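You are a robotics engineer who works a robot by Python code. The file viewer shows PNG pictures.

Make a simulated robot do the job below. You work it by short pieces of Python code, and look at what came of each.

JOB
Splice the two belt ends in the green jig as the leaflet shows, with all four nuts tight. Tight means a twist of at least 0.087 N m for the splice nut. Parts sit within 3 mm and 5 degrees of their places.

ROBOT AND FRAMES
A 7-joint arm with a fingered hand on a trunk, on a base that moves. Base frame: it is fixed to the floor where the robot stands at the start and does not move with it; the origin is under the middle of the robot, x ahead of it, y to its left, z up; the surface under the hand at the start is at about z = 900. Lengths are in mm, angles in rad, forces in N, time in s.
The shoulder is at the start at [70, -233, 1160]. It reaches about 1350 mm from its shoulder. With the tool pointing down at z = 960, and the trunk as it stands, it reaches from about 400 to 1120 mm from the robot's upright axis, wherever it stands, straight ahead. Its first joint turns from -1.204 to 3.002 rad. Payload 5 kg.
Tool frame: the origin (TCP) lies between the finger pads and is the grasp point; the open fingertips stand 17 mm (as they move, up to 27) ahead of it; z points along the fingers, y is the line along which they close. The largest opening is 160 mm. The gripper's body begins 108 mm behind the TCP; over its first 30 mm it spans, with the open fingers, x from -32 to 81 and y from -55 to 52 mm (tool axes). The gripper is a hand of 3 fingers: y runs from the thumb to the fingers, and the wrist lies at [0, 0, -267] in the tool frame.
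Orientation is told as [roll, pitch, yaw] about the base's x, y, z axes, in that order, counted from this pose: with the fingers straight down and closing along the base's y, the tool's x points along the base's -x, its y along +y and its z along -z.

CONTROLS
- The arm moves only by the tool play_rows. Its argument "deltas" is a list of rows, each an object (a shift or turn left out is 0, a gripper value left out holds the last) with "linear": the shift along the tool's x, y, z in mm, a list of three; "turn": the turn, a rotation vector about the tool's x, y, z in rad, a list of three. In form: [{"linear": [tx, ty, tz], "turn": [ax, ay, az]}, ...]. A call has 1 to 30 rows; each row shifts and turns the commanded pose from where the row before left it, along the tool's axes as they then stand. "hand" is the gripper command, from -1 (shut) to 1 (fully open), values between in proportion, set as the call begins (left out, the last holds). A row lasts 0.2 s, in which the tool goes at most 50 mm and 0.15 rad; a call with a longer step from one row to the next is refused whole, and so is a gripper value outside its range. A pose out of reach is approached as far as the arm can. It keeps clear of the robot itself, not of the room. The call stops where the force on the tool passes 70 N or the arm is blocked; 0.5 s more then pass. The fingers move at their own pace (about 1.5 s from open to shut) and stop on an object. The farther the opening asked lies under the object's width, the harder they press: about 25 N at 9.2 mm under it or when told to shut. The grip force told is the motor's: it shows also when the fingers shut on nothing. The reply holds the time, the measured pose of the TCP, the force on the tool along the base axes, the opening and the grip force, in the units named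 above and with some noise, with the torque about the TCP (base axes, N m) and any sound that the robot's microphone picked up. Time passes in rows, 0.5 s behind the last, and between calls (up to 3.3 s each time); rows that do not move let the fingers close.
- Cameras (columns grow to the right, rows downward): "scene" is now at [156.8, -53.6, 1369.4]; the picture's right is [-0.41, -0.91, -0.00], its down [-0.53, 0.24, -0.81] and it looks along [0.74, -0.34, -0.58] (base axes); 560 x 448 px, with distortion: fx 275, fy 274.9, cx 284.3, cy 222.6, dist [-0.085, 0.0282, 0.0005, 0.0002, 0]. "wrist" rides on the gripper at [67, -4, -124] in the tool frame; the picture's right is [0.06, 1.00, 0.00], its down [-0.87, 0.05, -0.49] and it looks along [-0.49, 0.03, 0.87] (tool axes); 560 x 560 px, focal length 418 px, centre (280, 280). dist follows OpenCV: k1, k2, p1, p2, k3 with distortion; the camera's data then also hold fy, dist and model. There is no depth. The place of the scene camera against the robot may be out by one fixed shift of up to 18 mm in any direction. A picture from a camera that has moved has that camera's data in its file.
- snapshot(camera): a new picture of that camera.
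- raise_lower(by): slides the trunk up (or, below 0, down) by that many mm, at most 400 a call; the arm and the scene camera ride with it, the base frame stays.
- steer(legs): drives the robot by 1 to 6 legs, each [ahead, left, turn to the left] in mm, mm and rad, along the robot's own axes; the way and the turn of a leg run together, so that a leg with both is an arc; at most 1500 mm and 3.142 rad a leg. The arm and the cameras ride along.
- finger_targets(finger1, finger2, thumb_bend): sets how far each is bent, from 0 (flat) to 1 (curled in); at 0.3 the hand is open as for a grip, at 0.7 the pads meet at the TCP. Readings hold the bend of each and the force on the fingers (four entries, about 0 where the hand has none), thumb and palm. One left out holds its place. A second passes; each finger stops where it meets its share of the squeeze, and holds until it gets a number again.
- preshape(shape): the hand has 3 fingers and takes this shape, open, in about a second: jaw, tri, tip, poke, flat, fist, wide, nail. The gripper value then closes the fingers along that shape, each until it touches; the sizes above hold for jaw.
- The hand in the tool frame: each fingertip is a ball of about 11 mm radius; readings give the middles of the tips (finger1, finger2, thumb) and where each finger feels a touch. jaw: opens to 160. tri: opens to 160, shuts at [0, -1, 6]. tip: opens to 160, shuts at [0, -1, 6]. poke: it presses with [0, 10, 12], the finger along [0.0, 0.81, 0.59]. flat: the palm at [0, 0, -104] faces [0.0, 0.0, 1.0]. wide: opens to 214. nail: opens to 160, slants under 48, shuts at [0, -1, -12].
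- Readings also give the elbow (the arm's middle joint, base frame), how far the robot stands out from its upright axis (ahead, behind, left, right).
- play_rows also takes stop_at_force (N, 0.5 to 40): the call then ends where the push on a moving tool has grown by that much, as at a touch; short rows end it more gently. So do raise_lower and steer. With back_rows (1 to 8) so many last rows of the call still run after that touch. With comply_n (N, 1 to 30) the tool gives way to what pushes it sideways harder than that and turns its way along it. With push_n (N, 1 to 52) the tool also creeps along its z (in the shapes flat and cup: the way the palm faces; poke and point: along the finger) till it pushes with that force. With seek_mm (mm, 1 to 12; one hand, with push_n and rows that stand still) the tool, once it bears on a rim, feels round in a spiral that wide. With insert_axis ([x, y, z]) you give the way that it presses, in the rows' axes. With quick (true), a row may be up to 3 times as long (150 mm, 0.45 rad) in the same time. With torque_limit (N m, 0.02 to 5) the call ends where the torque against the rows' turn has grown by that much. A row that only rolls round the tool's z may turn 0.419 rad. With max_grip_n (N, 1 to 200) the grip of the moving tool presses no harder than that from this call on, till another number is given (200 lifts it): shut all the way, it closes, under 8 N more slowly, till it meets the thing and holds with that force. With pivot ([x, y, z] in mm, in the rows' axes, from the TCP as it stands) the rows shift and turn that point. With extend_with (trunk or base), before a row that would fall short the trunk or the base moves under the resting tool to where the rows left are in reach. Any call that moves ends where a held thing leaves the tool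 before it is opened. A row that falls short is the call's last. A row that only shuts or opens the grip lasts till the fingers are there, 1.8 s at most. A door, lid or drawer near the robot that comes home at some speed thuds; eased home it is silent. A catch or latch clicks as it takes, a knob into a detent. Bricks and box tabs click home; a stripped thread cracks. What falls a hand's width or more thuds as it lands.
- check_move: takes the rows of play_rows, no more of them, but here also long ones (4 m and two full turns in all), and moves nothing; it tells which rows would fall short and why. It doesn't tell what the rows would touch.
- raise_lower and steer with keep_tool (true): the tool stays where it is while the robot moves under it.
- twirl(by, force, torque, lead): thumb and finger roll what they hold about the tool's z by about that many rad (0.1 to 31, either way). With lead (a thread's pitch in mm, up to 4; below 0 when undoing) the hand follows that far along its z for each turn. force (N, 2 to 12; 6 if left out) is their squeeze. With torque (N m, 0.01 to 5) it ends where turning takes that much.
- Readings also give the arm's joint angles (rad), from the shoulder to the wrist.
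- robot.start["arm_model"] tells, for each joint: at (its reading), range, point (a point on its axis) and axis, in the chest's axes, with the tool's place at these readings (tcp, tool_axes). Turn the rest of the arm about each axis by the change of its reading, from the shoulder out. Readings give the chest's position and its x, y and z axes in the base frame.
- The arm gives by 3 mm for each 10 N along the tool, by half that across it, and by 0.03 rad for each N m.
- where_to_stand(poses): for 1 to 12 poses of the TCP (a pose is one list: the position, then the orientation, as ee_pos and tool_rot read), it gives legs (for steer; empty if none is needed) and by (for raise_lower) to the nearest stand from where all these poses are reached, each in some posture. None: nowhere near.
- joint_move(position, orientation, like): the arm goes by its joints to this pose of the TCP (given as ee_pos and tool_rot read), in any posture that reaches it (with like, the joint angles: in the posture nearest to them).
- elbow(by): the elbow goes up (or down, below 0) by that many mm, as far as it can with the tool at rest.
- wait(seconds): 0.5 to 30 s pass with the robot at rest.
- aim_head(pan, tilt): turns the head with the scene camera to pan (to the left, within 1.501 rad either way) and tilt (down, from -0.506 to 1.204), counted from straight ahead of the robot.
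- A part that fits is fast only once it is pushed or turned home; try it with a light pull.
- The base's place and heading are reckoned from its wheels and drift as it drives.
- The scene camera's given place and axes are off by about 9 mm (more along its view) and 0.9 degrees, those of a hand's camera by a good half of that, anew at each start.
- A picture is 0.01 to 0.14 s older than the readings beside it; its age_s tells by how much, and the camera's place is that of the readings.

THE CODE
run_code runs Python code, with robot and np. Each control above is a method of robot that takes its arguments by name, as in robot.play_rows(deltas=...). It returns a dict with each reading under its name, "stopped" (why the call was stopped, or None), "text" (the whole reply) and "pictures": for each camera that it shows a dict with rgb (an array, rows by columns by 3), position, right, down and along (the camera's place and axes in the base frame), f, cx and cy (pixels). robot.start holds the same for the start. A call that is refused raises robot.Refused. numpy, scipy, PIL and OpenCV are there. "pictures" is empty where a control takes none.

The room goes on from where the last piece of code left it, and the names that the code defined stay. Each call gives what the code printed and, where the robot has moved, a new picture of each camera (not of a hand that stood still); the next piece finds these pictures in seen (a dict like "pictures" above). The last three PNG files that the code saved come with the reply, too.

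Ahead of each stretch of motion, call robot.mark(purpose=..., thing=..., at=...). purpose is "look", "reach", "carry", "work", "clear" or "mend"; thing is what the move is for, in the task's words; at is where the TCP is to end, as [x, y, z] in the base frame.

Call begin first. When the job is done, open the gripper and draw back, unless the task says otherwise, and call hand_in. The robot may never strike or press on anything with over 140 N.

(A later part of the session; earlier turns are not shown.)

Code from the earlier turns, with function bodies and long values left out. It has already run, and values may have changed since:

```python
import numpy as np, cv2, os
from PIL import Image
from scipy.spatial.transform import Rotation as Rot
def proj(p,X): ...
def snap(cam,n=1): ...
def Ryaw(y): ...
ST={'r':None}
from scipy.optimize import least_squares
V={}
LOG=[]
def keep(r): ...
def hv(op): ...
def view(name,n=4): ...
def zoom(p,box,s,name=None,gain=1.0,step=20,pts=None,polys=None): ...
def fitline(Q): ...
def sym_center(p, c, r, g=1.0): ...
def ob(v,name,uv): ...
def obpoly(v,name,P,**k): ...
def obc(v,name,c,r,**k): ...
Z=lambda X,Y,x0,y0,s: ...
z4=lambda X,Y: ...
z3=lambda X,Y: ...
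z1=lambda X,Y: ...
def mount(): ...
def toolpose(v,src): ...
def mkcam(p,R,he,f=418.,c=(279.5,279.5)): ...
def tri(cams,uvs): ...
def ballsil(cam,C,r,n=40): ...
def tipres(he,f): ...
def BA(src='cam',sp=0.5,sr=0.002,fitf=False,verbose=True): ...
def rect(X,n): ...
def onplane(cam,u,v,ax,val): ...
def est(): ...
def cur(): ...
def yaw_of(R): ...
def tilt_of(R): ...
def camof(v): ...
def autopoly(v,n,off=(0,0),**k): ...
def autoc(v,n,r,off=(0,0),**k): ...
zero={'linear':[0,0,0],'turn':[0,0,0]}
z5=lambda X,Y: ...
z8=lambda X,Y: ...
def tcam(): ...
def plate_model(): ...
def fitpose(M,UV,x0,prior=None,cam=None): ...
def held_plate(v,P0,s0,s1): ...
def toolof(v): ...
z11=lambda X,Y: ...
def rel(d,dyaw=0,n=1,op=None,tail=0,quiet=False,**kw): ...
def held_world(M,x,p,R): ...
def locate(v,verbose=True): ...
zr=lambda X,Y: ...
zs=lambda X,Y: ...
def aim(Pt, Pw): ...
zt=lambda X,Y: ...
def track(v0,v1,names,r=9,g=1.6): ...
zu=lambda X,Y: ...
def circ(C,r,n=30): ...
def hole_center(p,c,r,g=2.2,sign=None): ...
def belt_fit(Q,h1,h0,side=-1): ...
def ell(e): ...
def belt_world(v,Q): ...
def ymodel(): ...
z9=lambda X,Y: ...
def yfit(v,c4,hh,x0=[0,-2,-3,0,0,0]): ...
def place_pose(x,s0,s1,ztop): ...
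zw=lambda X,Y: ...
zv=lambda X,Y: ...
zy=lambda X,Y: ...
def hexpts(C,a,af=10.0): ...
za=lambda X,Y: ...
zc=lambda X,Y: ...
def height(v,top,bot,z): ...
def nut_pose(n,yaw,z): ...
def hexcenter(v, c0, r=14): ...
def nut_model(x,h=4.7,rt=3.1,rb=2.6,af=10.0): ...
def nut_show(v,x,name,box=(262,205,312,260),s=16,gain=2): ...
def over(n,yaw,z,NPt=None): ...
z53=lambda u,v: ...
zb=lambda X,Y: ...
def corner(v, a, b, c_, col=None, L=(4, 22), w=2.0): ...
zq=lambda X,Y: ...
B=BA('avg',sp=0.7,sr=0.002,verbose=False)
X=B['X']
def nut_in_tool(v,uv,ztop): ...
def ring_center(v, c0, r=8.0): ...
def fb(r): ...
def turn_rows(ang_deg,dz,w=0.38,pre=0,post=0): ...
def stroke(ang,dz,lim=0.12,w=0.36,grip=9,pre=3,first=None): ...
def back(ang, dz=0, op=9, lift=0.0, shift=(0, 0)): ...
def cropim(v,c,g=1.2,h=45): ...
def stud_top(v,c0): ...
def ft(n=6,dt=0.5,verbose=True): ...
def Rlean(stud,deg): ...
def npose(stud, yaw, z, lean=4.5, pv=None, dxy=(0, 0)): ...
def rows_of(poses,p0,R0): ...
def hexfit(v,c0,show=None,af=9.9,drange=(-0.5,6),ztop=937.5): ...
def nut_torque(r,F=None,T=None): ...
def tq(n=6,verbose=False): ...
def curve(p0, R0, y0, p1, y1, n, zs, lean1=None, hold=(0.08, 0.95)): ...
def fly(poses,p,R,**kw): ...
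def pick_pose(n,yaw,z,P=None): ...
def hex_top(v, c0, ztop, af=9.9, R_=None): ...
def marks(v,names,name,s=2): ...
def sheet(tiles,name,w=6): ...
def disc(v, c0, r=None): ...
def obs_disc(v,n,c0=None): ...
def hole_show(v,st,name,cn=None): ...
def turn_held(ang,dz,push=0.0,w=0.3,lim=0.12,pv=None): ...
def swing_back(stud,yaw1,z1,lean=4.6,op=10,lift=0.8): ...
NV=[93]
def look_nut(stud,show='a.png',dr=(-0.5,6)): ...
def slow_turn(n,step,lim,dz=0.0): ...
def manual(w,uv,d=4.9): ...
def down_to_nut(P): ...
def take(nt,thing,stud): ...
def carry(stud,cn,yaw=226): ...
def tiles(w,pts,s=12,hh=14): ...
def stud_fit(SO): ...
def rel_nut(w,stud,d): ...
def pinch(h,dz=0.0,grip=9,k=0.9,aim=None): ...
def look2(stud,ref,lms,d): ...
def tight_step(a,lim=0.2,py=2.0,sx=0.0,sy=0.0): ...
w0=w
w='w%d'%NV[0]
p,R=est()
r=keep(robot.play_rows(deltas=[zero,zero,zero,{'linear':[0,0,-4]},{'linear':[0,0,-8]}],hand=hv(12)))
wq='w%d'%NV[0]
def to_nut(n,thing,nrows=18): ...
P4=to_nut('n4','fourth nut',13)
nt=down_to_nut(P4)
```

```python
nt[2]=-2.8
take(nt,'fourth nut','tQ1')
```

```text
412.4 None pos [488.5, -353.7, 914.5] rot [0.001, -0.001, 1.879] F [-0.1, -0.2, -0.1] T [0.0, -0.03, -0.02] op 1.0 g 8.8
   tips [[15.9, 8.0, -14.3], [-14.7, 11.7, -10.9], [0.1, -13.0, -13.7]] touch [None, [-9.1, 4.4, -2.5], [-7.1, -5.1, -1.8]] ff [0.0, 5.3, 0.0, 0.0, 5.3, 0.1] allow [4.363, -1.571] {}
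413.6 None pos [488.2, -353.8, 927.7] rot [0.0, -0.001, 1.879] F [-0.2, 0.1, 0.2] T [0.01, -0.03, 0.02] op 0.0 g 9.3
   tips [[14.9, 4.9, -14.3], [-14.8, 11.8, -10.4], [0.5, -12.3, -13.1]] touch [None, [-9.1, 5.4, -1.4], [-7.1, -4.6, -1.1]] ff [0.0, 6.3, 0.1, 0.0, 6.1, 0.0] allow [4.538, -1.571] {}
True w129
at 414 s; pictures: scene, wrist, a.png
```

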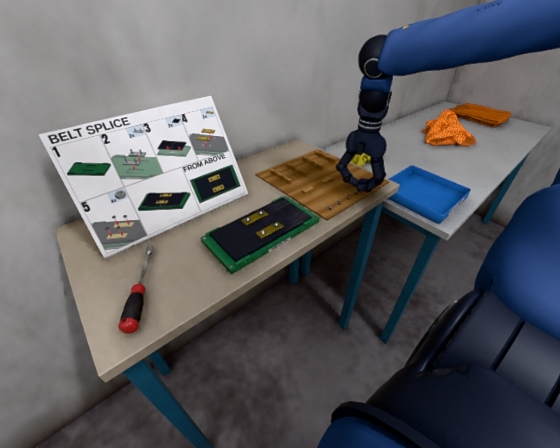

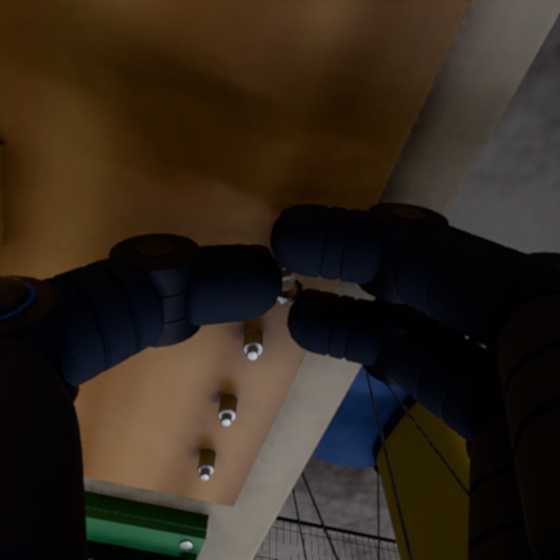

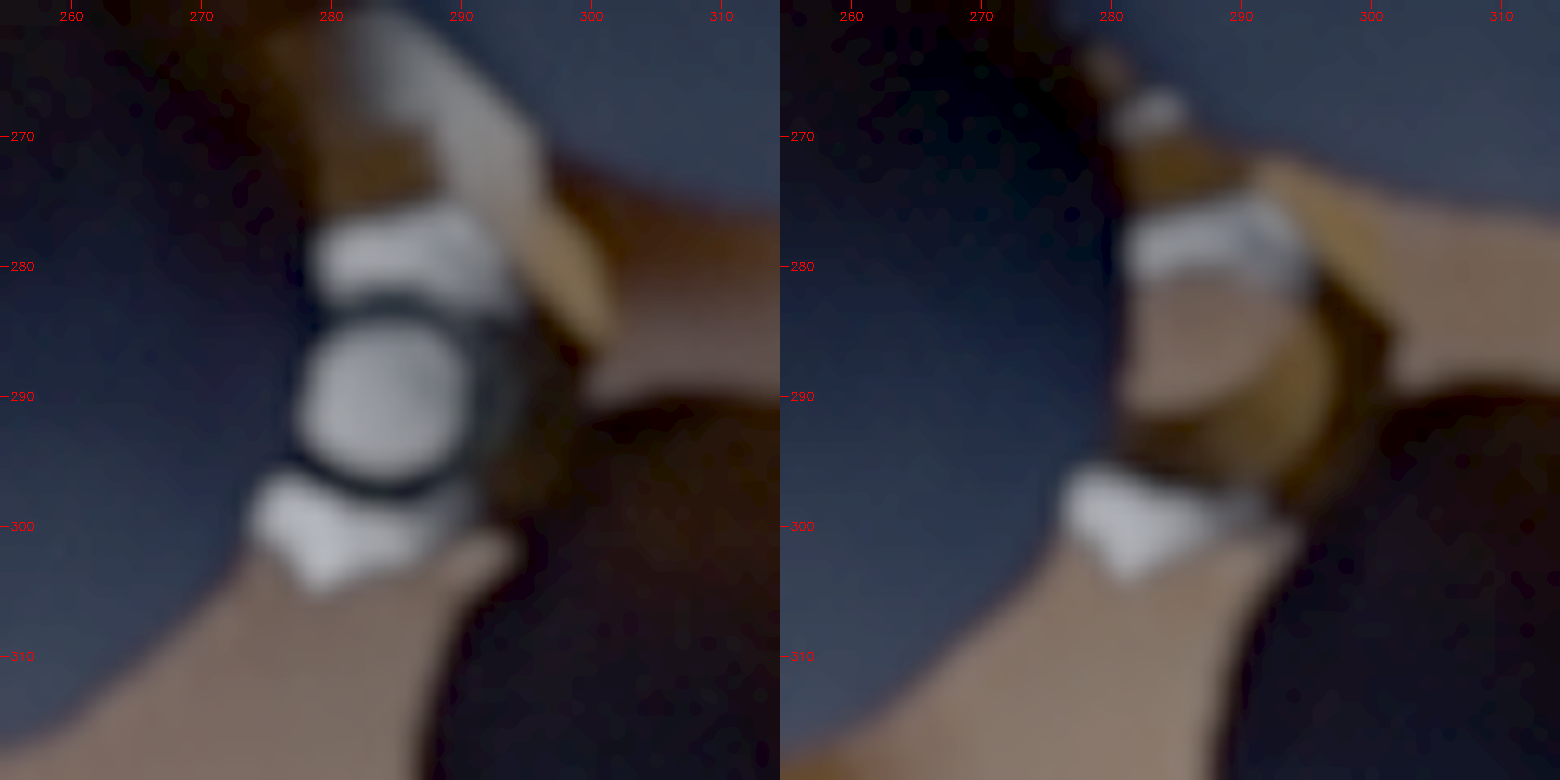

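```python
cn=onplane(tcam(),285.0,289.0,2,-4.0); print(cn)
def carry(stud,cn,yaw=226,n=18):
    p,R=est(); t,Rt=npose(stud,yaw,941.3,lean=0,pv=[cn[0],cn[1],0])
    poses=curve(p,R,yaw_of(R),t,yaw,n,([0,0.12,0.3,0.7,0.88,1],[p[2],940,954,956,949,941.3]),hold=(0.03,0.92))
    fly(poses,p,R)
    NV[0]+=1; w='w%d'%NV[0]; v=view(w,8); c=camof(w)
    names=[n for n in B['X'] if n[0] in 'tj']
    zoom(v,(0,0,560,560),2,'a.png',gain=1.5,step=40,pts=proj(c,np.array([B['X'][n] for n in names])))
    zoom(v,(255,260,315,320),13,'b.png',gain=1.8,step=5,pts=proj(c,np.array([X[stud]]))); print(w)
carry('tQ1',cn)
```

```text
[-7.22343387  1.2840237  -4.        ]
w,v 0.16 28.3
417.7 None pos [495.7, 1.9, 940.5] rot [0.002, 0.004, -2.338] F [0.5, -0.2, 0.3] T [-0.01, 0.0, -0.03] op 0.0 g 9.1
   tips [[14.9, 4.9, -14.3], [-15.6, 9.8, -12.2], [0.0, -13.9, -11.2]] touch [None, [-9.0, 1.5, -3.9], [-7.1, -7.2, 0.9]] ff [0.0, 8.1, 0.1, 0.0, 9.2, 0.0] allow [5.585, -0.175] {}
w130
at 418 s; pictures: scene, wrist, a.png, b.png
```

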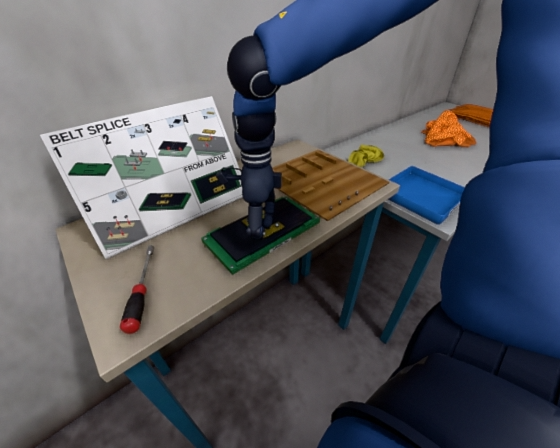

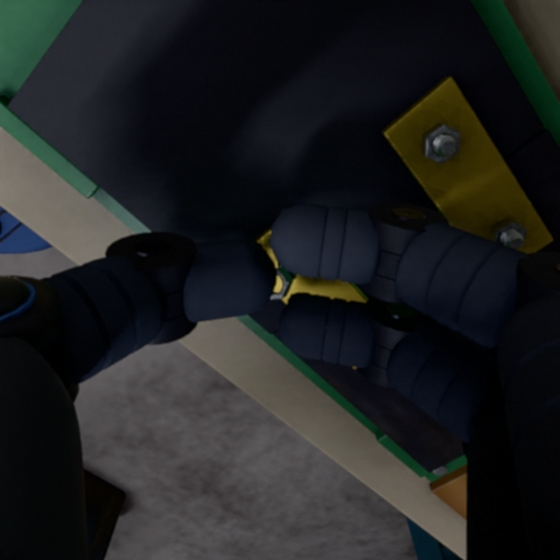

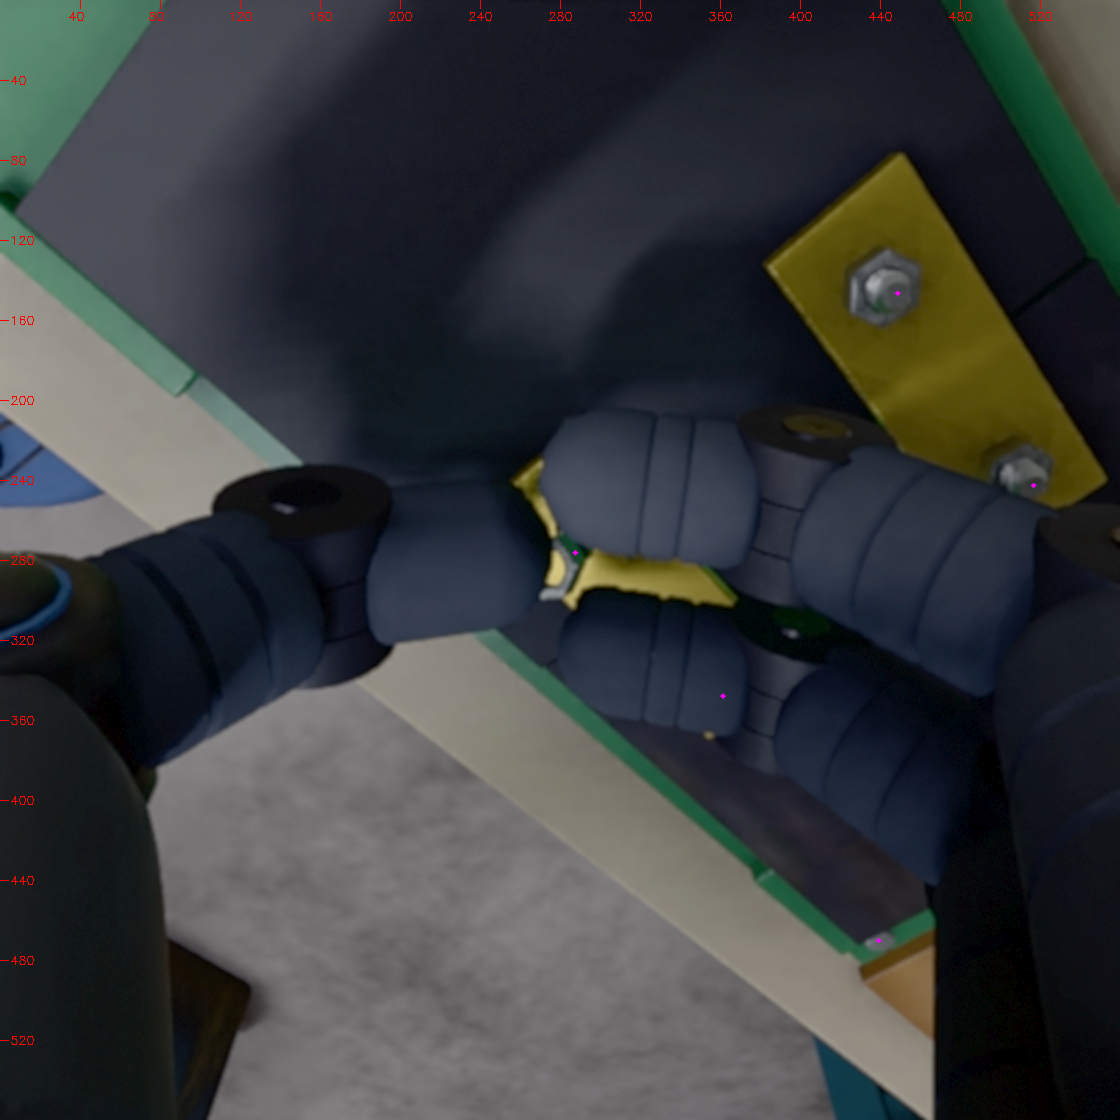

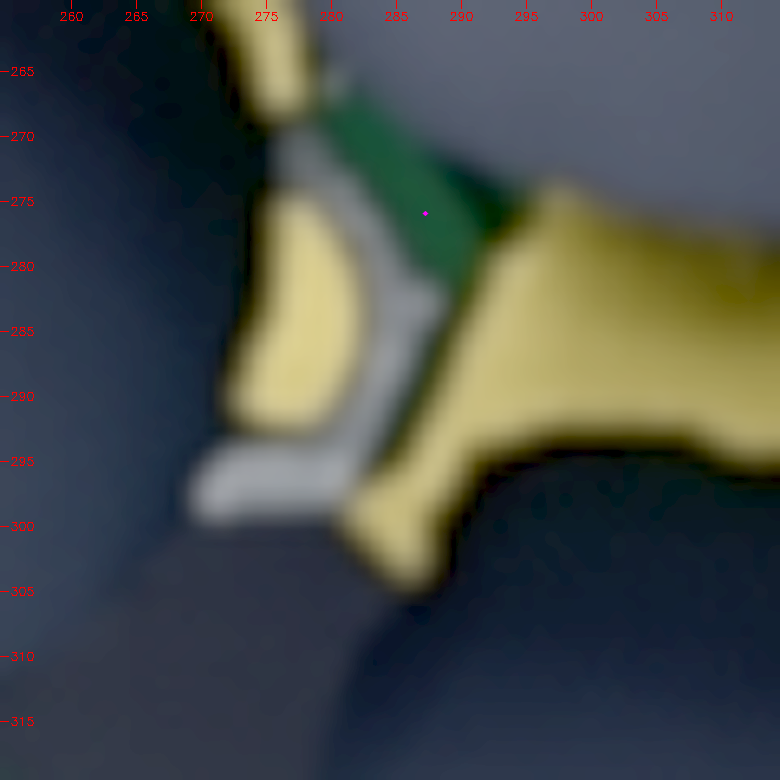

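```python
view('w131',14); NV[0]=131
zoom(V['w131'],(262,260,302,308),22,'a.png',gain=1.8,step=5)
s=snap('scene',14); u=proj(s,np.array([X['tQ1']]))[0].astype(int)
zoom(s,(u[0]-25,u[1]-22,u[0]+25,u[1]+18),20,'c.png',gain=1.8,step=10)
print(ST['r']['bend'],LOG[-2]['bend'],LOG[-2]['fingertips'])
```

```text
[0.77, 0.75, 0.61] [0.77, 0.73, 0.85] [[14.9, 4.9, -14.3], [-14.8, 11.8, -10.4], [0.5, -12.3, -13.1]]
at 418 s; pictures: a.png, c.png
```

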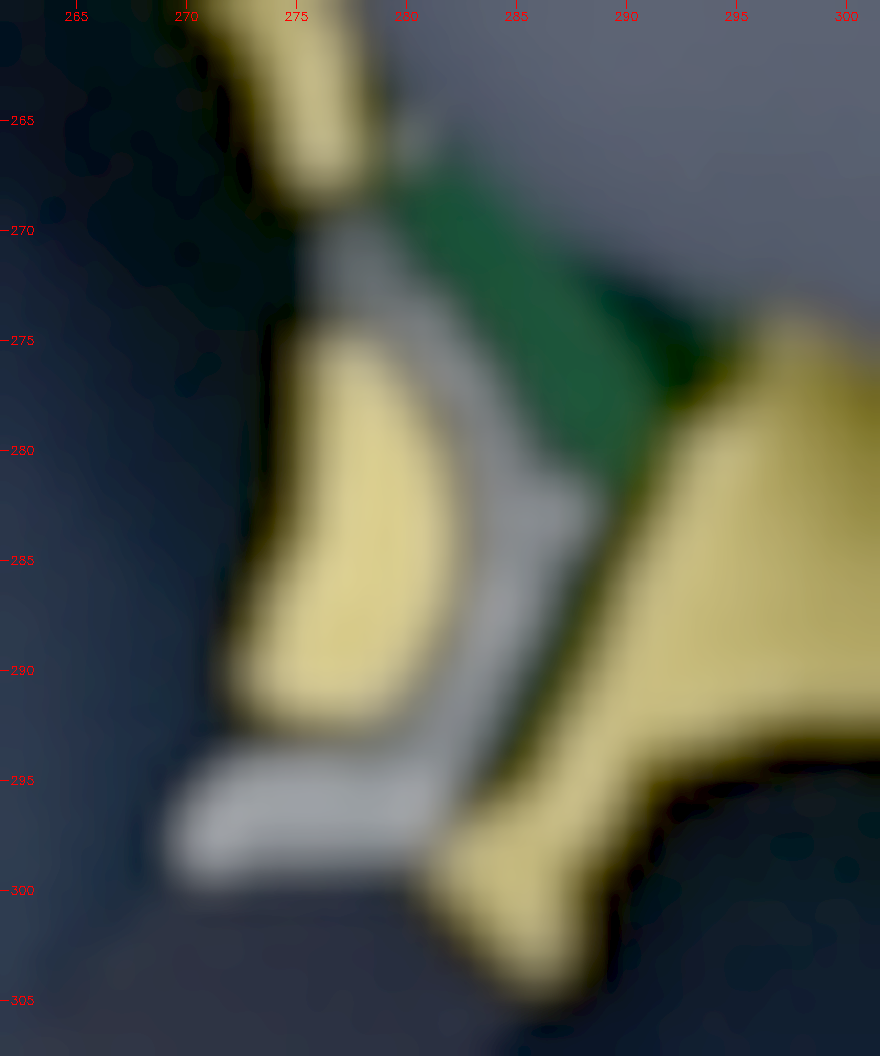

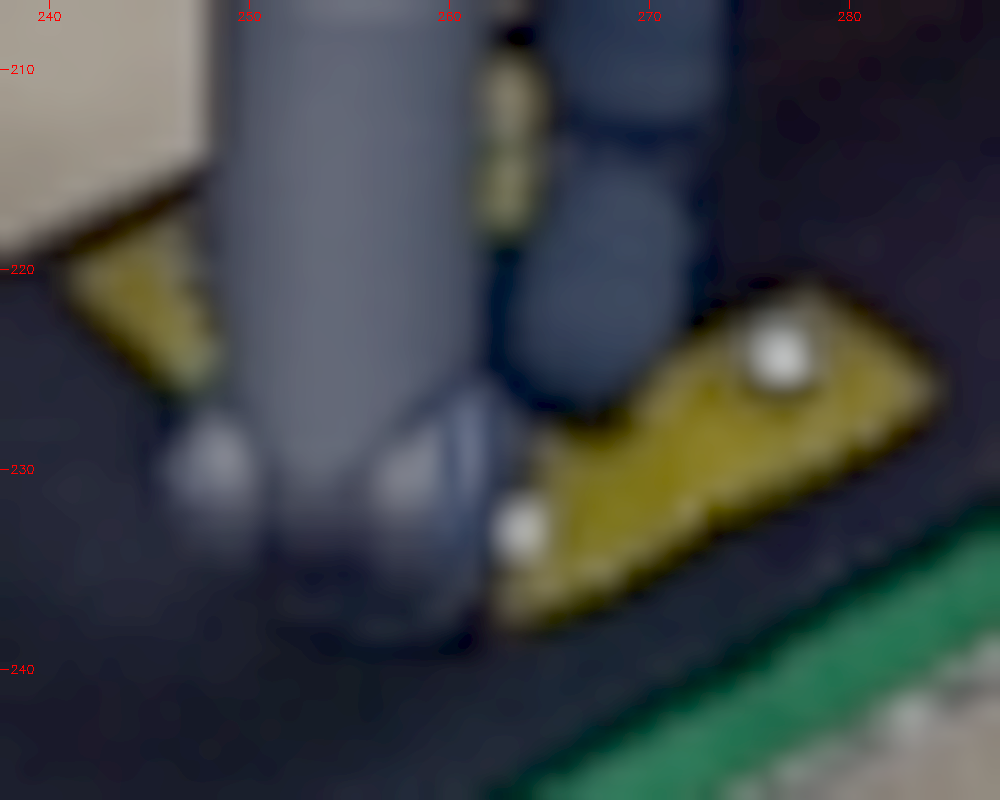

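```python
cam=tcam()
top={0:(278.7,268.9),1:(289,282),2:(281.5,299.2),3:(267.5,299.9)}; bot={1:(292.3,278.3),2:(285.2,295.5)}
def model(x):
    Rn=Rot.from_rotvec([x[3],x[4],0]).as_matrix()@Rot.from_rotvec([0,0,x[5]]).as_matrix()
    f=lambda P:np.array(P)@Rn.T+x[:3]
    a=np.radians(30+60*np.arange(6)); H=np.stack([np.cos(a),np.sin(a),0*a],1)*5.75
    return Rn,f(H+[0,0,-2.2]),f(H+[0,0,2.2]),f(circ([0,0,-2.3],3.1)),f(circ([0,0,2.3],3.1))
def res(x):
    Rn,Ht,Hb,_,_=model(x); Ut,Ub=proj(cam,Ht),proj(cam,Hb); r=[]
    for k,u in top.items(): r+=list((Ut[k]-u)/([0.8,0.8] if k<3 else [3,0.8]))
    for k,u in bot.items(): r+=list((Ub[k]-u)/0.8)
    r+=list((x[:3]-[-8.0,-2.85,-1.5])/[0.8,0.6,0.8]); return np.array(r)
s_=least_squares(res,[-8,-2.8,-1.5,-0.4,0.3,-0.2]); xN=s_.x; Rn=model(xN)[0]
print(xN.round(2),np.degrees(xN[3:]).round(1),s_.fun.round(1)); print('axis (down)',Rn[:,2].round(2),'tilt',np.degrees(np.arccos(Rn[2,2])).round(1))
print('bottom centre',(xN[:3]+2.4*Rn[:,2]).round(2),'lowest',model(xN)[2][:,2].max().round(2))
for t in ST['r']['touch'][1:]: print('touch in nut frame',(Rn.T@(np.array(t)-xN[:3])).round(1))
a=zoom(V['w131'],(255,258,302,308),16,None,gain=1.8,step=5); b=zoom(V['w131'],(255,258,302,308),16,None,gain=1.8,step=5,polys=[proj(cam,P) for P in model(xN)[1:]])
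Image.fromarray(np.hstack([a,b])).save('a.png')
sheet(tiles('w131',{'tP1':(446,148.5),'tP0':(514,243),'j1':(439.5,470.5)}),'b.png',3)
```

```text
[-6.81 -2.53 -1.1  -0.25 -0.27 -0.25] [-14.5 -15.7 -14.1] [-0.6 -0.3 -0.1  0.9  1.3 -1.3 -0.5 -0.3 -0.9  2.   0.2 -0.6  1.5  0.5
  0.5]
axis (down) [-0.27  0.25  0.93] tilt 21.4
bottom centre [-7.45 -1.94  1.14] lowest 3.05
touch in nut frame [-3.7  3.7 -1. ]
touch in nut frame [ 1.3 -4.9  0.8]
at 418 s; pictures: a.png, b.png
```

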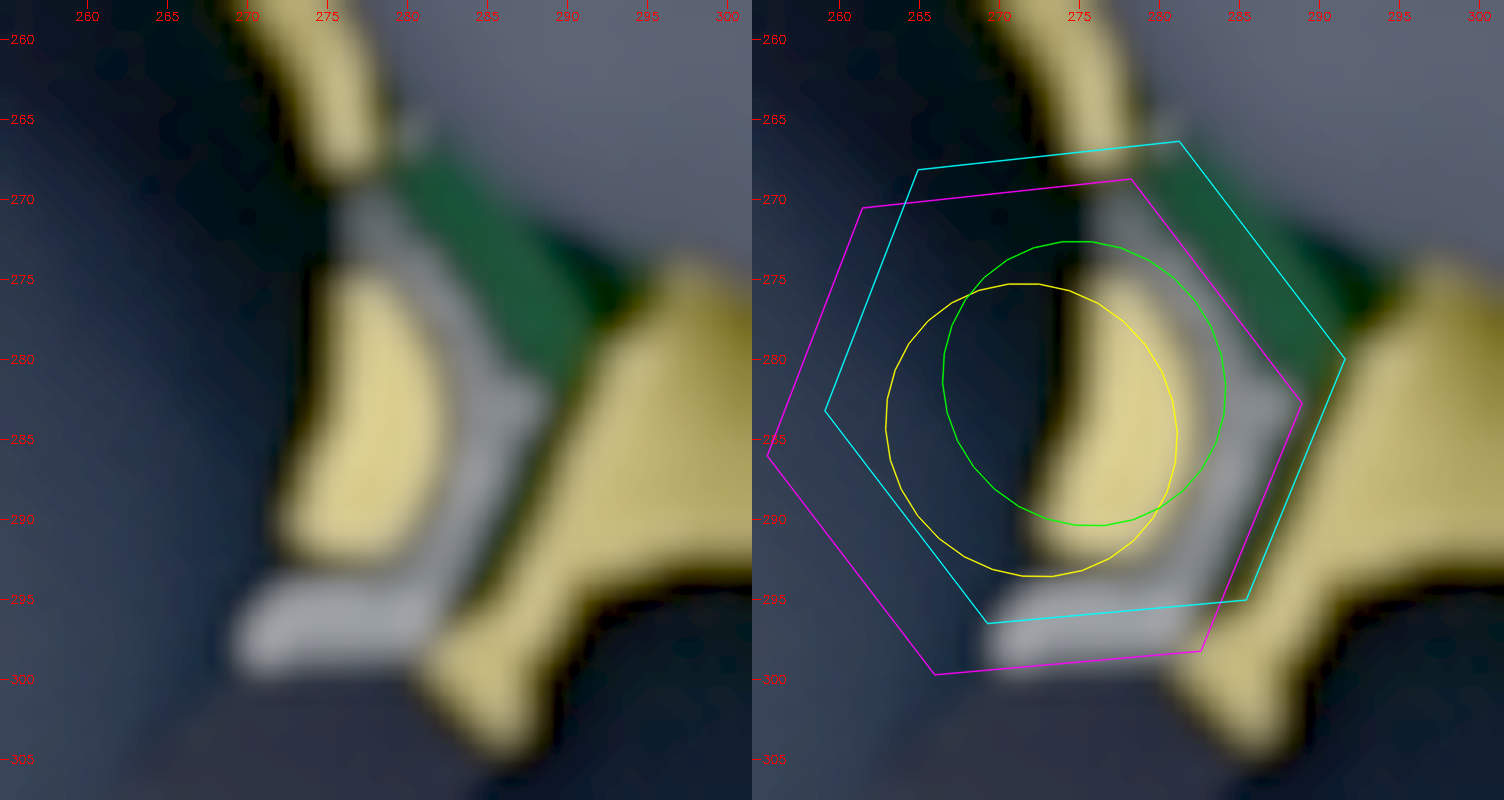

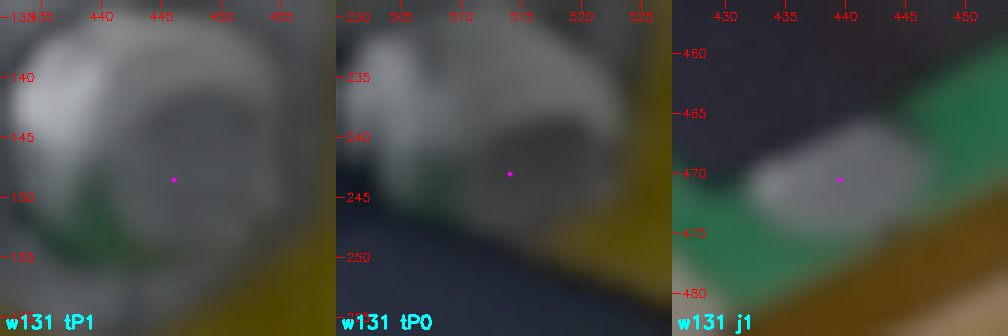

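```python
pts125={'tQ1':disc('w125',(331.5,361)),'tQ0':(283,282.5),'tP1':(197,411),'j2':(453,441)}
sheet(tiles('w125',pts125),'b.png',4)
print({n:proj(camof('w125'),np.array([B['X'][n]]))[0].round(1).tolist() for n in('tQ1','tQ0','tP1','j2','j3')},pts125['tQ1'])
```

```text
{'tQ1': [335.4, 363.0], 'tQ0': [288.7, 286.6], 'tP1': [200.2, 415.7], 'j2': [454.7, 442.4], 'j3': [267.0, 502.9]} [331.73668381 361.12126532]
at 418 s; pictures: b.png
```

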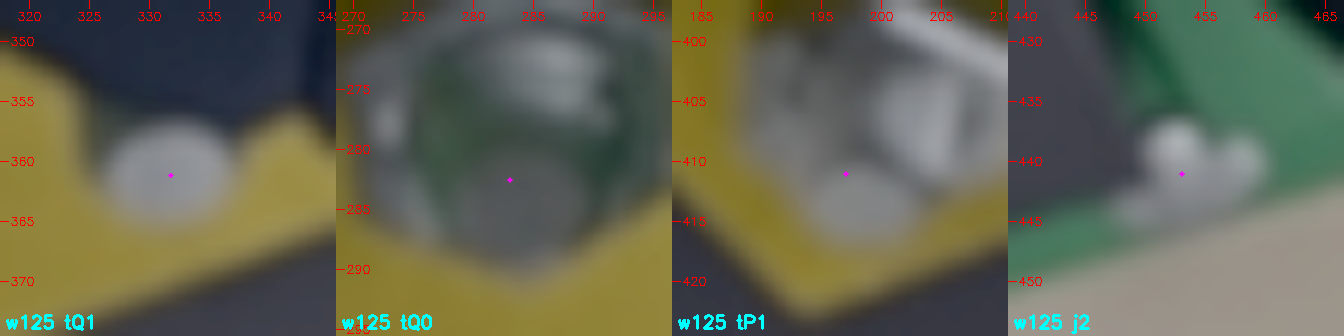

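```python
SO={'w131':{'tP1':(448.2,147.8),'tP0':(516.5,243.6),'j1':(439.6,470.4)},
    'w125':{'tQ1':(331.6,361.0),'tQ0':(283.8,285.5),'tP1':(198.3,413.7),'j2':(453.2,441.6)},
    'w121':{'tQ0':(278.3,298.1),'tQ1':tuple(disc('w121',(179,346))),'tP1':tuple(disc('w121',(45,200.5)))}}
sheet(tiles('w121',SO['w121']),'b.png',3)
PS,T=stud_fit(SO); p,R=T['w131']; st=R.T@(PS['tQ1']-p); print('stud in tool',st.round(2),p.round(2),est()[0].round(2))
bN=np.array([-7.5,-1.9,1.1]); dN=np.array([-0.29,0.28,0.915]); dN/=np.linalg.norm(dN)
def leaned(frac,yaw):
    ax=np.cross(dN,[0,0,1]); ang=np.arcsin(np.linalg.norm(ax))*frac
    return Ryaw(np.radians(yaw))@Rot.from_rotvec(ax/np.linalg.norm(ax)*ang).as_matrix()
def hand_pts():
    out=[]
    for c,k,r_,rk in(((14.9,4.9,-14.3),(15,30,-20),10,10.5),((-15.6,9.8,-12.2),(-15.4,35.5,-19),10,10.5),((0,-13.9,-11.2),(0,-38,-18.5),11.5,12.5)):
        for s in np.linspace(0,1,6): out.append((np.array(c)*(1-s)+np.array(k)*s,r_+(rk-r_)*s))
        for sx in(-1,1):
            for a in np.linspace(0,2*np.pi,12,endpoint=False): out.append((np.array(k)+[sx*11,rk*np.cos(a),rk*np.sin(a)],0))
    out+=[(np.array([-21,2,-2.5]),0.5),(np.array([-6.8,-7,1]),0.5),(np.array([6.8,-7,1]),0.5)]
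    return out
for frac,yaw in((0.75,226),(0.75,232),(0.9,232)):
    Rt=leaned(frac,yaw); t=PS['tQ1']+[0,0,-3.0]-Rt@bN; W=[(t+Rt@q,r_) for q,r_ in hand_pts()]
    def dcyl(P,c,r_,top):
        dr=max(np.hypot(*(P[:2]-c[:2]))-r_,0); dz=max(P[2]-top,0); return np.hypot(dr,dz)
    print(frac,yaw,'nut axis',(Rt@dN).round(2),'lowest',round(min(P[2]-r_ for P,r_ in W),1),'to tQ0 stud',round(min(dcyl(P,PS['tQ0'],3,937.5)-r_ for P,r_ in W),1),'to nut',round(min(dcyl(P,PS['tQ0'],5.8,933)-r_ for P,r_ in W),1))
    print('  ',robot.check_move(deltas=rows_of([(t+[0,0,5],Rt),(t,Rt)],p,R))['text'][:200])
```

```text
res [ 0.1  0.  -0.  -0.1 -0.1  0.   0.1  0.4  0.1 -0.3  0.1  0.1 -0.2 -0.2
 -0.  -0.1  0.1  0.1  0.  -0.1]
{'tP0': [558.65, -43.06, 937.45], 'tP1': [556.83, -1.1, 937.45], 'tQ0': [495.34, -45.6, 937.45], 'tQ1': [493.64, -3.66, 937.45]}
[ 0.022  0.278 -0.216  0.     0.    -0.001 -0.763  0.857  0.487 -0.001
 -0.001 -0.001 -0.135 -0.666 -0.106  0.     0.     0.   ]
stud in tool [-6.29  2.66  3.03] [496.09   2.71 940.49] [496.07   2.43 940.71]
0.75 226 nut axis [-0.   -0.1  -0.99] lowest 931.5 to tQ0 stud 5.0 to nut 3.7
   every row is in reach
fingertips at the last pose, as now bent (base frame): [[514.0, 2.0, 951.0], [497.0, -22.0, 943.0], [490.0, 5.0, 949.0]]
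0.75 232 nut axis [ 0.01 -0.1  -0.99] lowest 931.5 to tQ0 stud 8.5 to nut 7.7
   every row is in reach
fingertips at the last pose, as now bent (base frame): [[513.0, 4.0, 951.0], [499.0, -22.0, 943.0], [489.0, 4.0, 949.0]]
0.9 232 nut axis [ 0.   -0.04 -1.  ] lowest 928.9 to tQ0 stud 8.0 to nut 6.4
   every row is in reach
fingertips at the last pose, as now bent (base frame): [[514.0, 3.0, 952.0], [499.0, -22.0, 942.0], [489.0, 3.0, 950.0]]
at 418 s; pictures: scene, wrist, b.png
```

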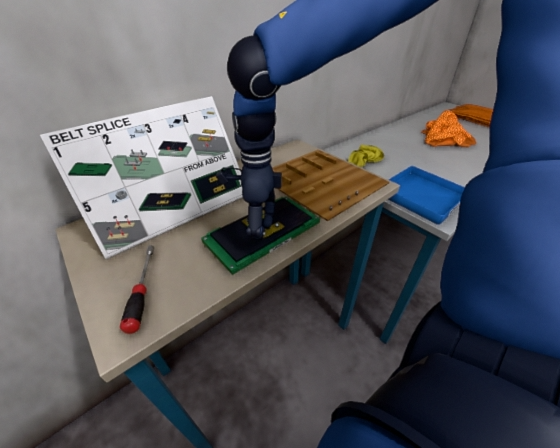

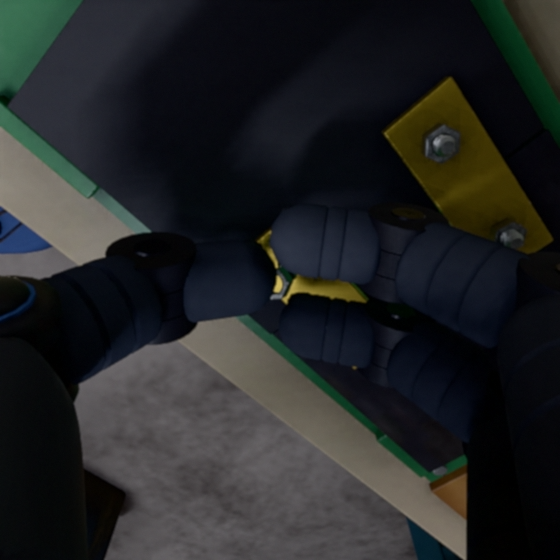

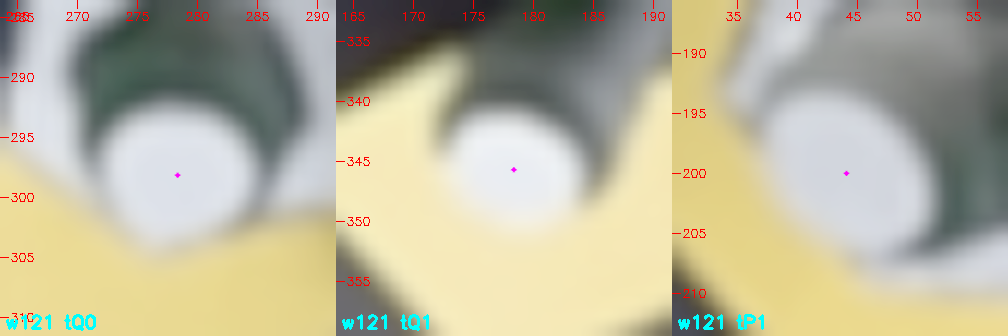

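```python
for s_ in PS: X[s_]=PS[s_].copy(); B['X'][s_]=PS[s_].copy()
for n,u in SO['w131'].items(): ob('w131',n,u)
p,R=locate('w131')
Rt=leaned(0.8,232); b0=p+R@bN; b1=X['tQ1']+[0,0,3.0]; rv=Rot.from_matrix(R.T@Rt).as_rotvec(); poses=[]
for s,zz in zip((0.06,0.25,0.5,0.75,0.93,1.0),(1.8,2.6,2.8,2.5,2.0,None)):
    Rq=R@Rot.from_rotvec(rv*s).as_matrix(); b=b0+(b1-b0)*s
    if zz is not None: b[2]=b0[2]+zz
    poses.append((b-Rq@bN,Rq))
print(b0.round(1),b1.round(1))
robot.mark(purpose='mend',thing='fourth nut',at=(X['tQ1']-[0,0,3]-Rt@bN).round(1).tolist())
fly(poses,p,R)
v=view('w132',10); NV[0]=132; c=camof('w132'); names=[n for n in B['X'] if n[0] in 'tj']
zoom(v,(0,0,560,560),2,'b.png',gain=1.5,step=40,pts=proj(c,np.array([B['X'][n] for n in names])))
Image.fromarray(np.hstack([zoom(V[q],(255,258,302,308),16,None,gain=1.8,step=5) for q in('w131','w132')])).save('a.png')
```

```text
locate w131 [ 0.02  0.28 -0.23] [ 0.0003  0.0001 -0.0008] res {'tP1': [0.1, 0.0], 'tP0': [-0.0, -0.1], 'j1': [-0.1, 0.0]} 
 tool [496.09   2.7  940.48] -134.09 [0.0027 0.0028]
[489.5  -1.4 939.4] [493.6  -3.7 940.4]
w,v 0.09 1.9
420.1 None pos [500.0, -1.2, 942.2] rot [-0.238, 0.234, -2.257] F [0.4, -0.9, 0.2] T [0.01, -0.03, 0.0] op 0.0 g 8.8
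   tips [[14.9, 4.9, -14.3], [-15.0, 12.9, -10.6], [0.2, -11.6, -14.5]] touch [None, [-9.9, 6.1, -1.5], [-6.9, -3.1, -2.8]] ff [0.0, 6.9, 0.0, 0.0, 6.5, 0.0] allow [5.934, 0.0] {}
at 420 s; pictures: scene, wrist, b.png, a.png
```

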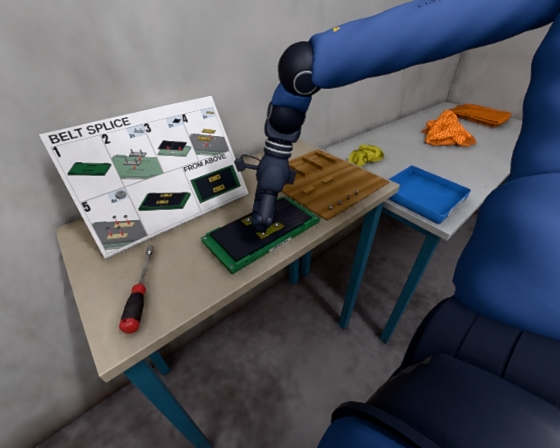

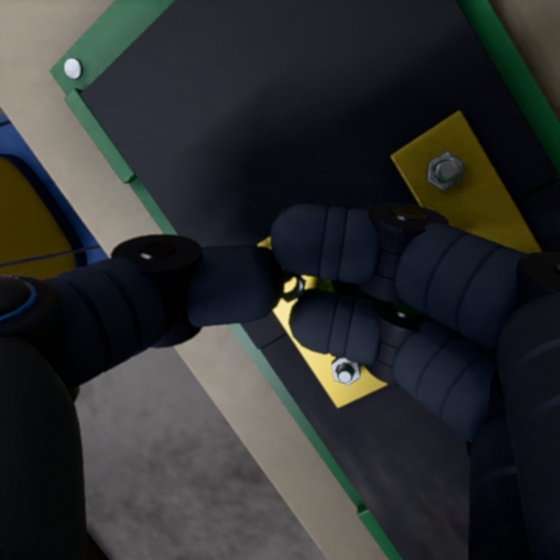

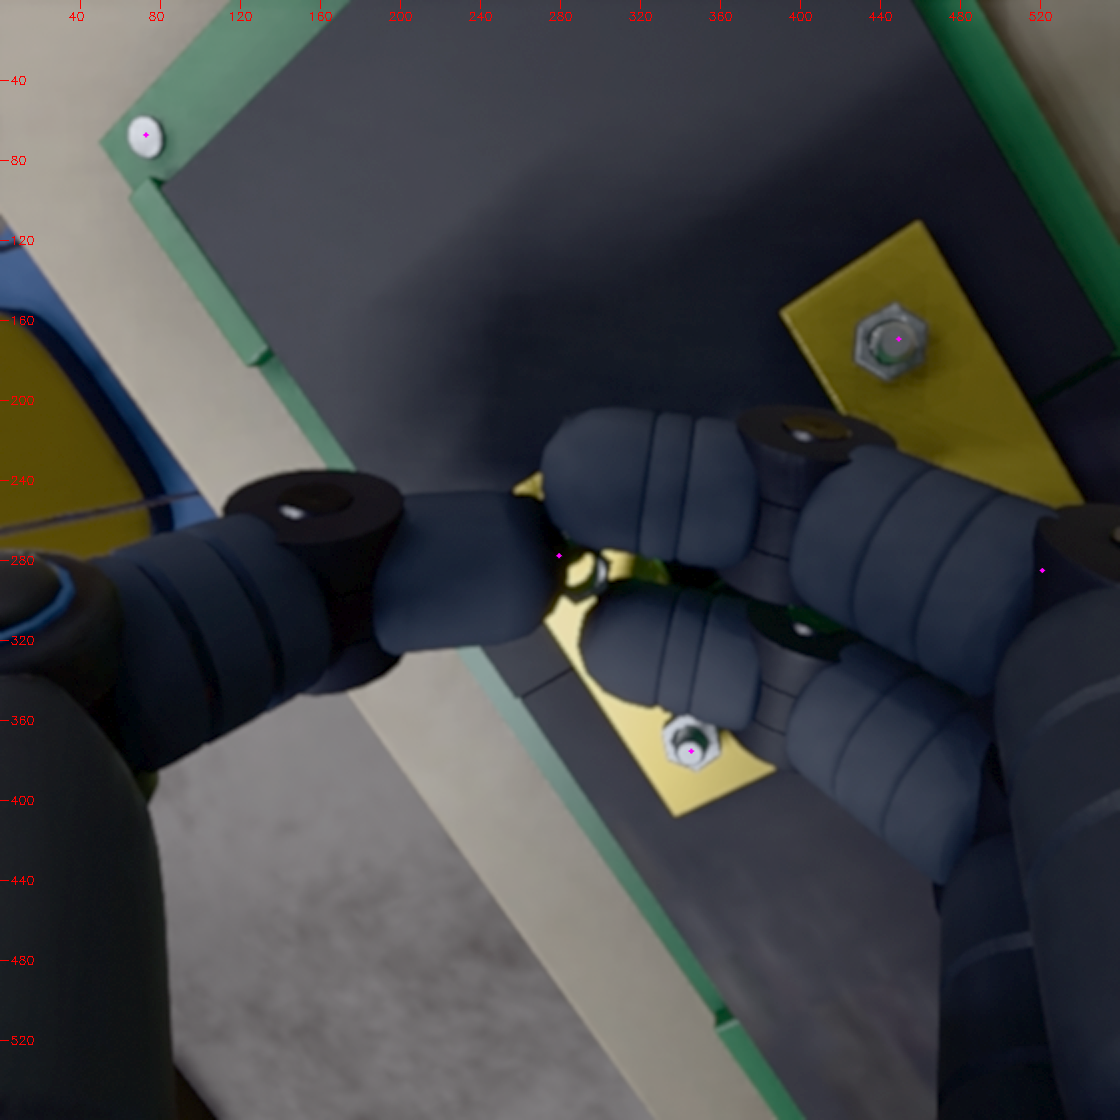

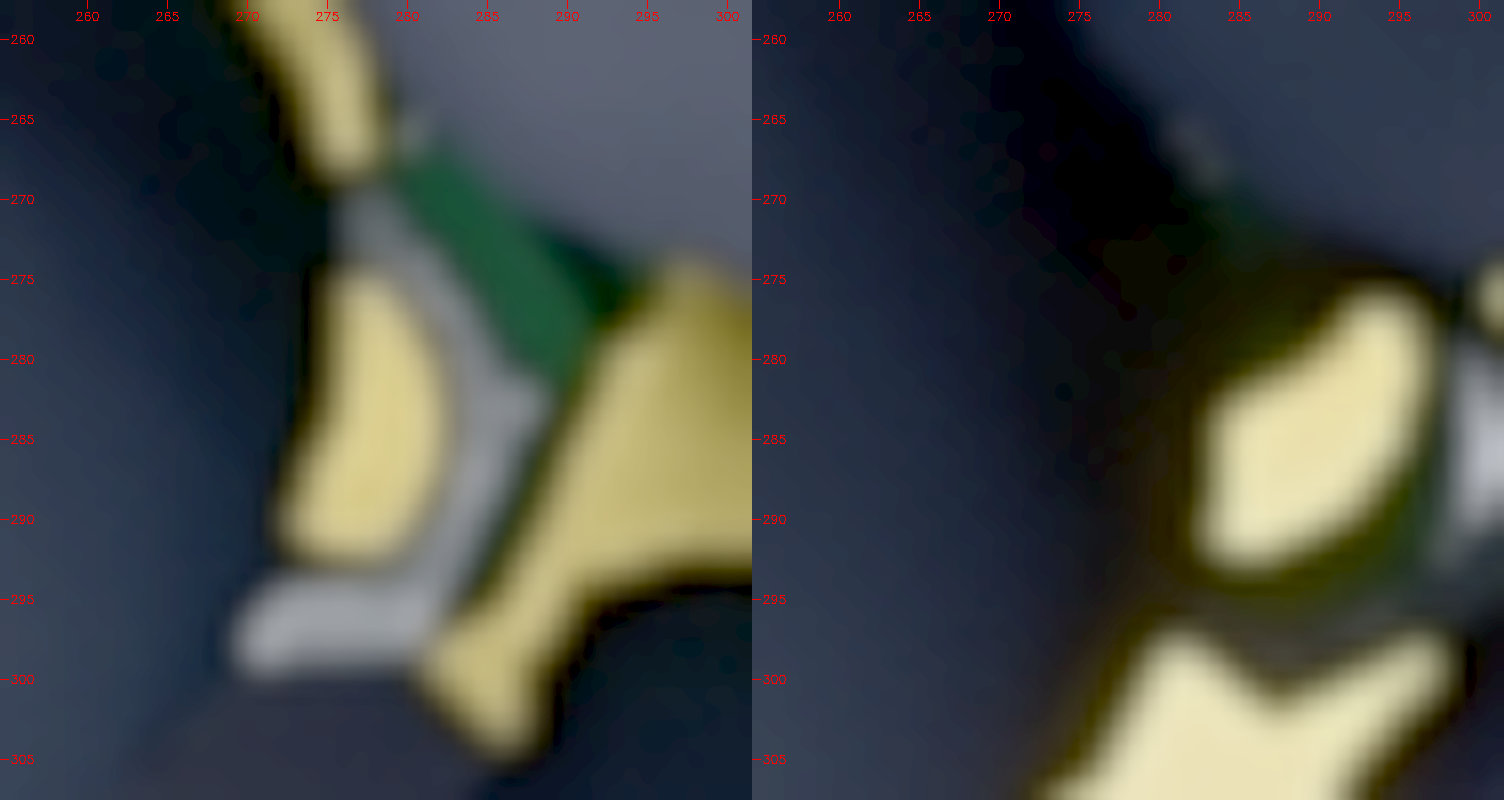

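```python
print(ST['r']['bend'])
r=keep(robot.wait(seconds=0.5)); fb(r); print(r['bend'])
view('w133',14); NV[0]=133
Image.fromarray(np.hstack([zoom(V[q],(268,260,315,310),16,None,gain=2.6,step=5) for q in('w132','w133')])).save('a.png')
```

```text
[0.77, 0.73, 0.86]
420.6 None pos [500.1, -1.2, 942.3] rot [-0.238, 0.234, -2.257] F [-0.3, -0.3, 0.3] T [-0.05, 0.01, -0.01] op 0.0 g 9.3
   tips [[14.9, 4.9, -14.3], [-15.4, 12.3, -10.4], [-0.6, -12.9, -12.0]] touch [None, [-9.1, 5.4, -1.8], [-6.6, -5.9, -0.7]] ff [0.1, 7.0, 0.0, 0.0, 6.9, 0.1] allow None {}
[0.77, 0.73, 0.61]
at 421 s; pictures: scene, wrist, a.png
```

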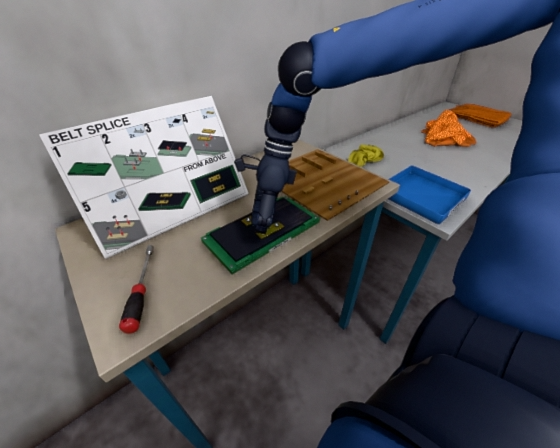

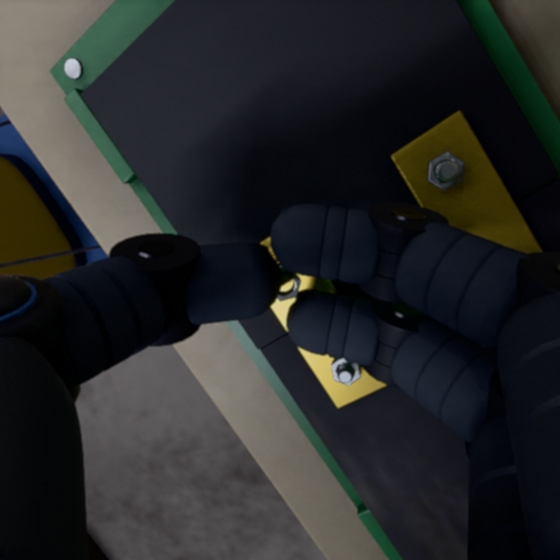

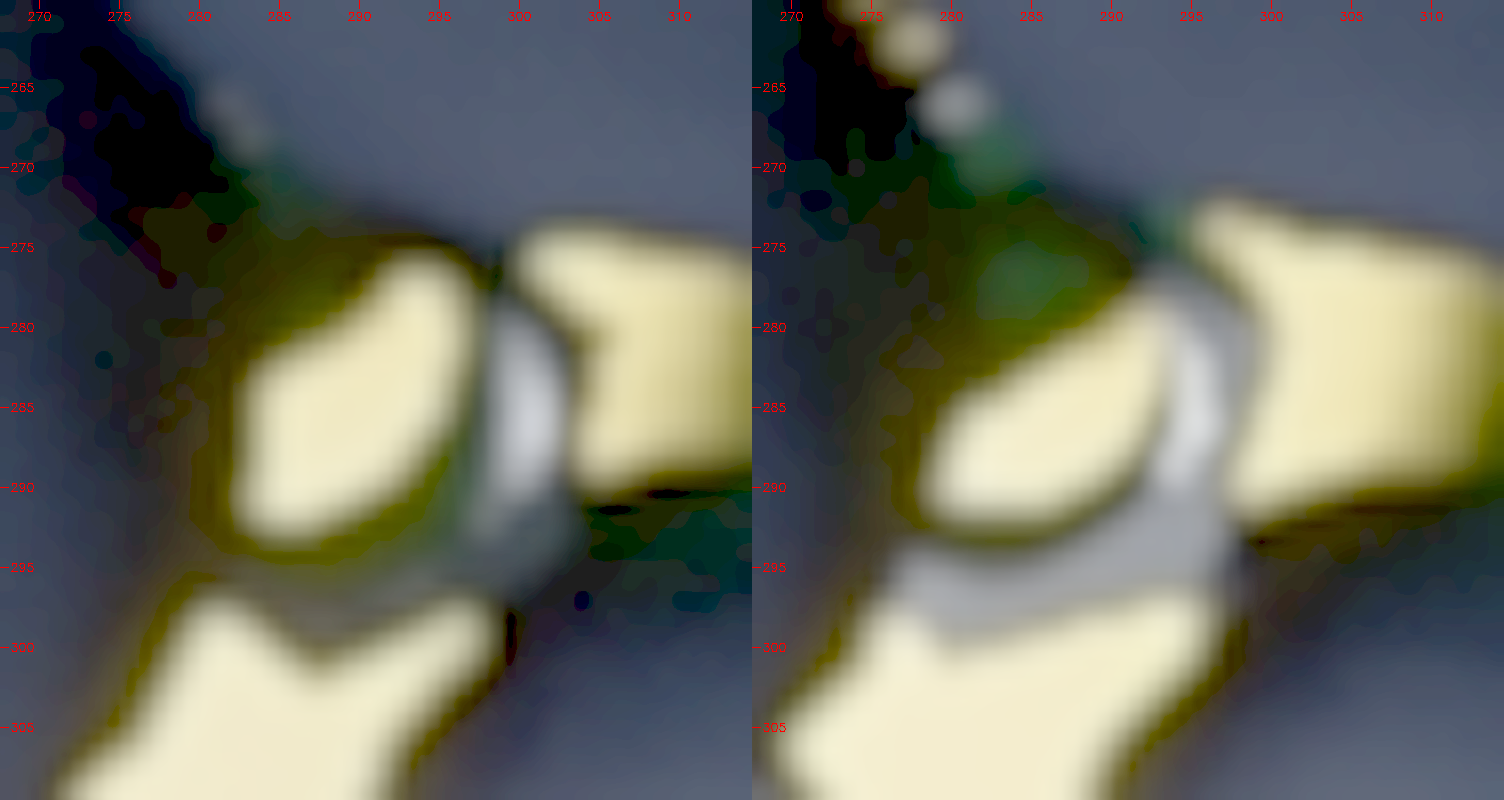

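```python
ims=[]
for i in range(2):
    r=keep(robot.wait(seconds=0.5)); fb(r)
    NV[0]+=1; w='w%d'%NV[0]; view(w,12); ims.append(zoom(V[w],(264,260,311,310),16,None,gain=2.4,step=5)); print(w,V[w].get('age_s'))
Image.fromarray(np.hstack(ims)).save('a.png')
```

```text
421.1 None pos [500.0, -1.2, 942.3] rot [-0.238, 0.234, -2.257] F [0.7, -1.1, -0.7] T [0.0, 0.05, 0.0] op 0.0 g 9.4
   tips [[14.9, 4.9, -14.3], [-15.4, 12.3, -10.4], [-0.6, -12.9, -12.0]] touch [None, [-8.7, 5.4, -1.2], [-7.1, -4.5, -1.2]] ff [0.0, 6.9, 0.0, 0.0, 6.9, 0.0] allow None {}
w134 0.048
421.6 None pos [500.0, -1.2, 942.3] rot [-0.238, 0.234, -2.257] F [-0.9, 0.4, 0.7] T [0.0, 0.0, 0.01] op 0.0 g 8.9
   tips [[14.9, 4.9, -14.3], [-15.4, 12.3, -10.4], [-0.6, -12.9, -12.0]] touch [None, [-8.6, 5.8, -1.2], [-6.8, -5.3, -0.9]] ff [0.0, 6.9, 0.0, 0.0, 6.9, 0.0] allow None {}
w135 0.024
at 422 s; pictures: scene, wrist, a.png
```

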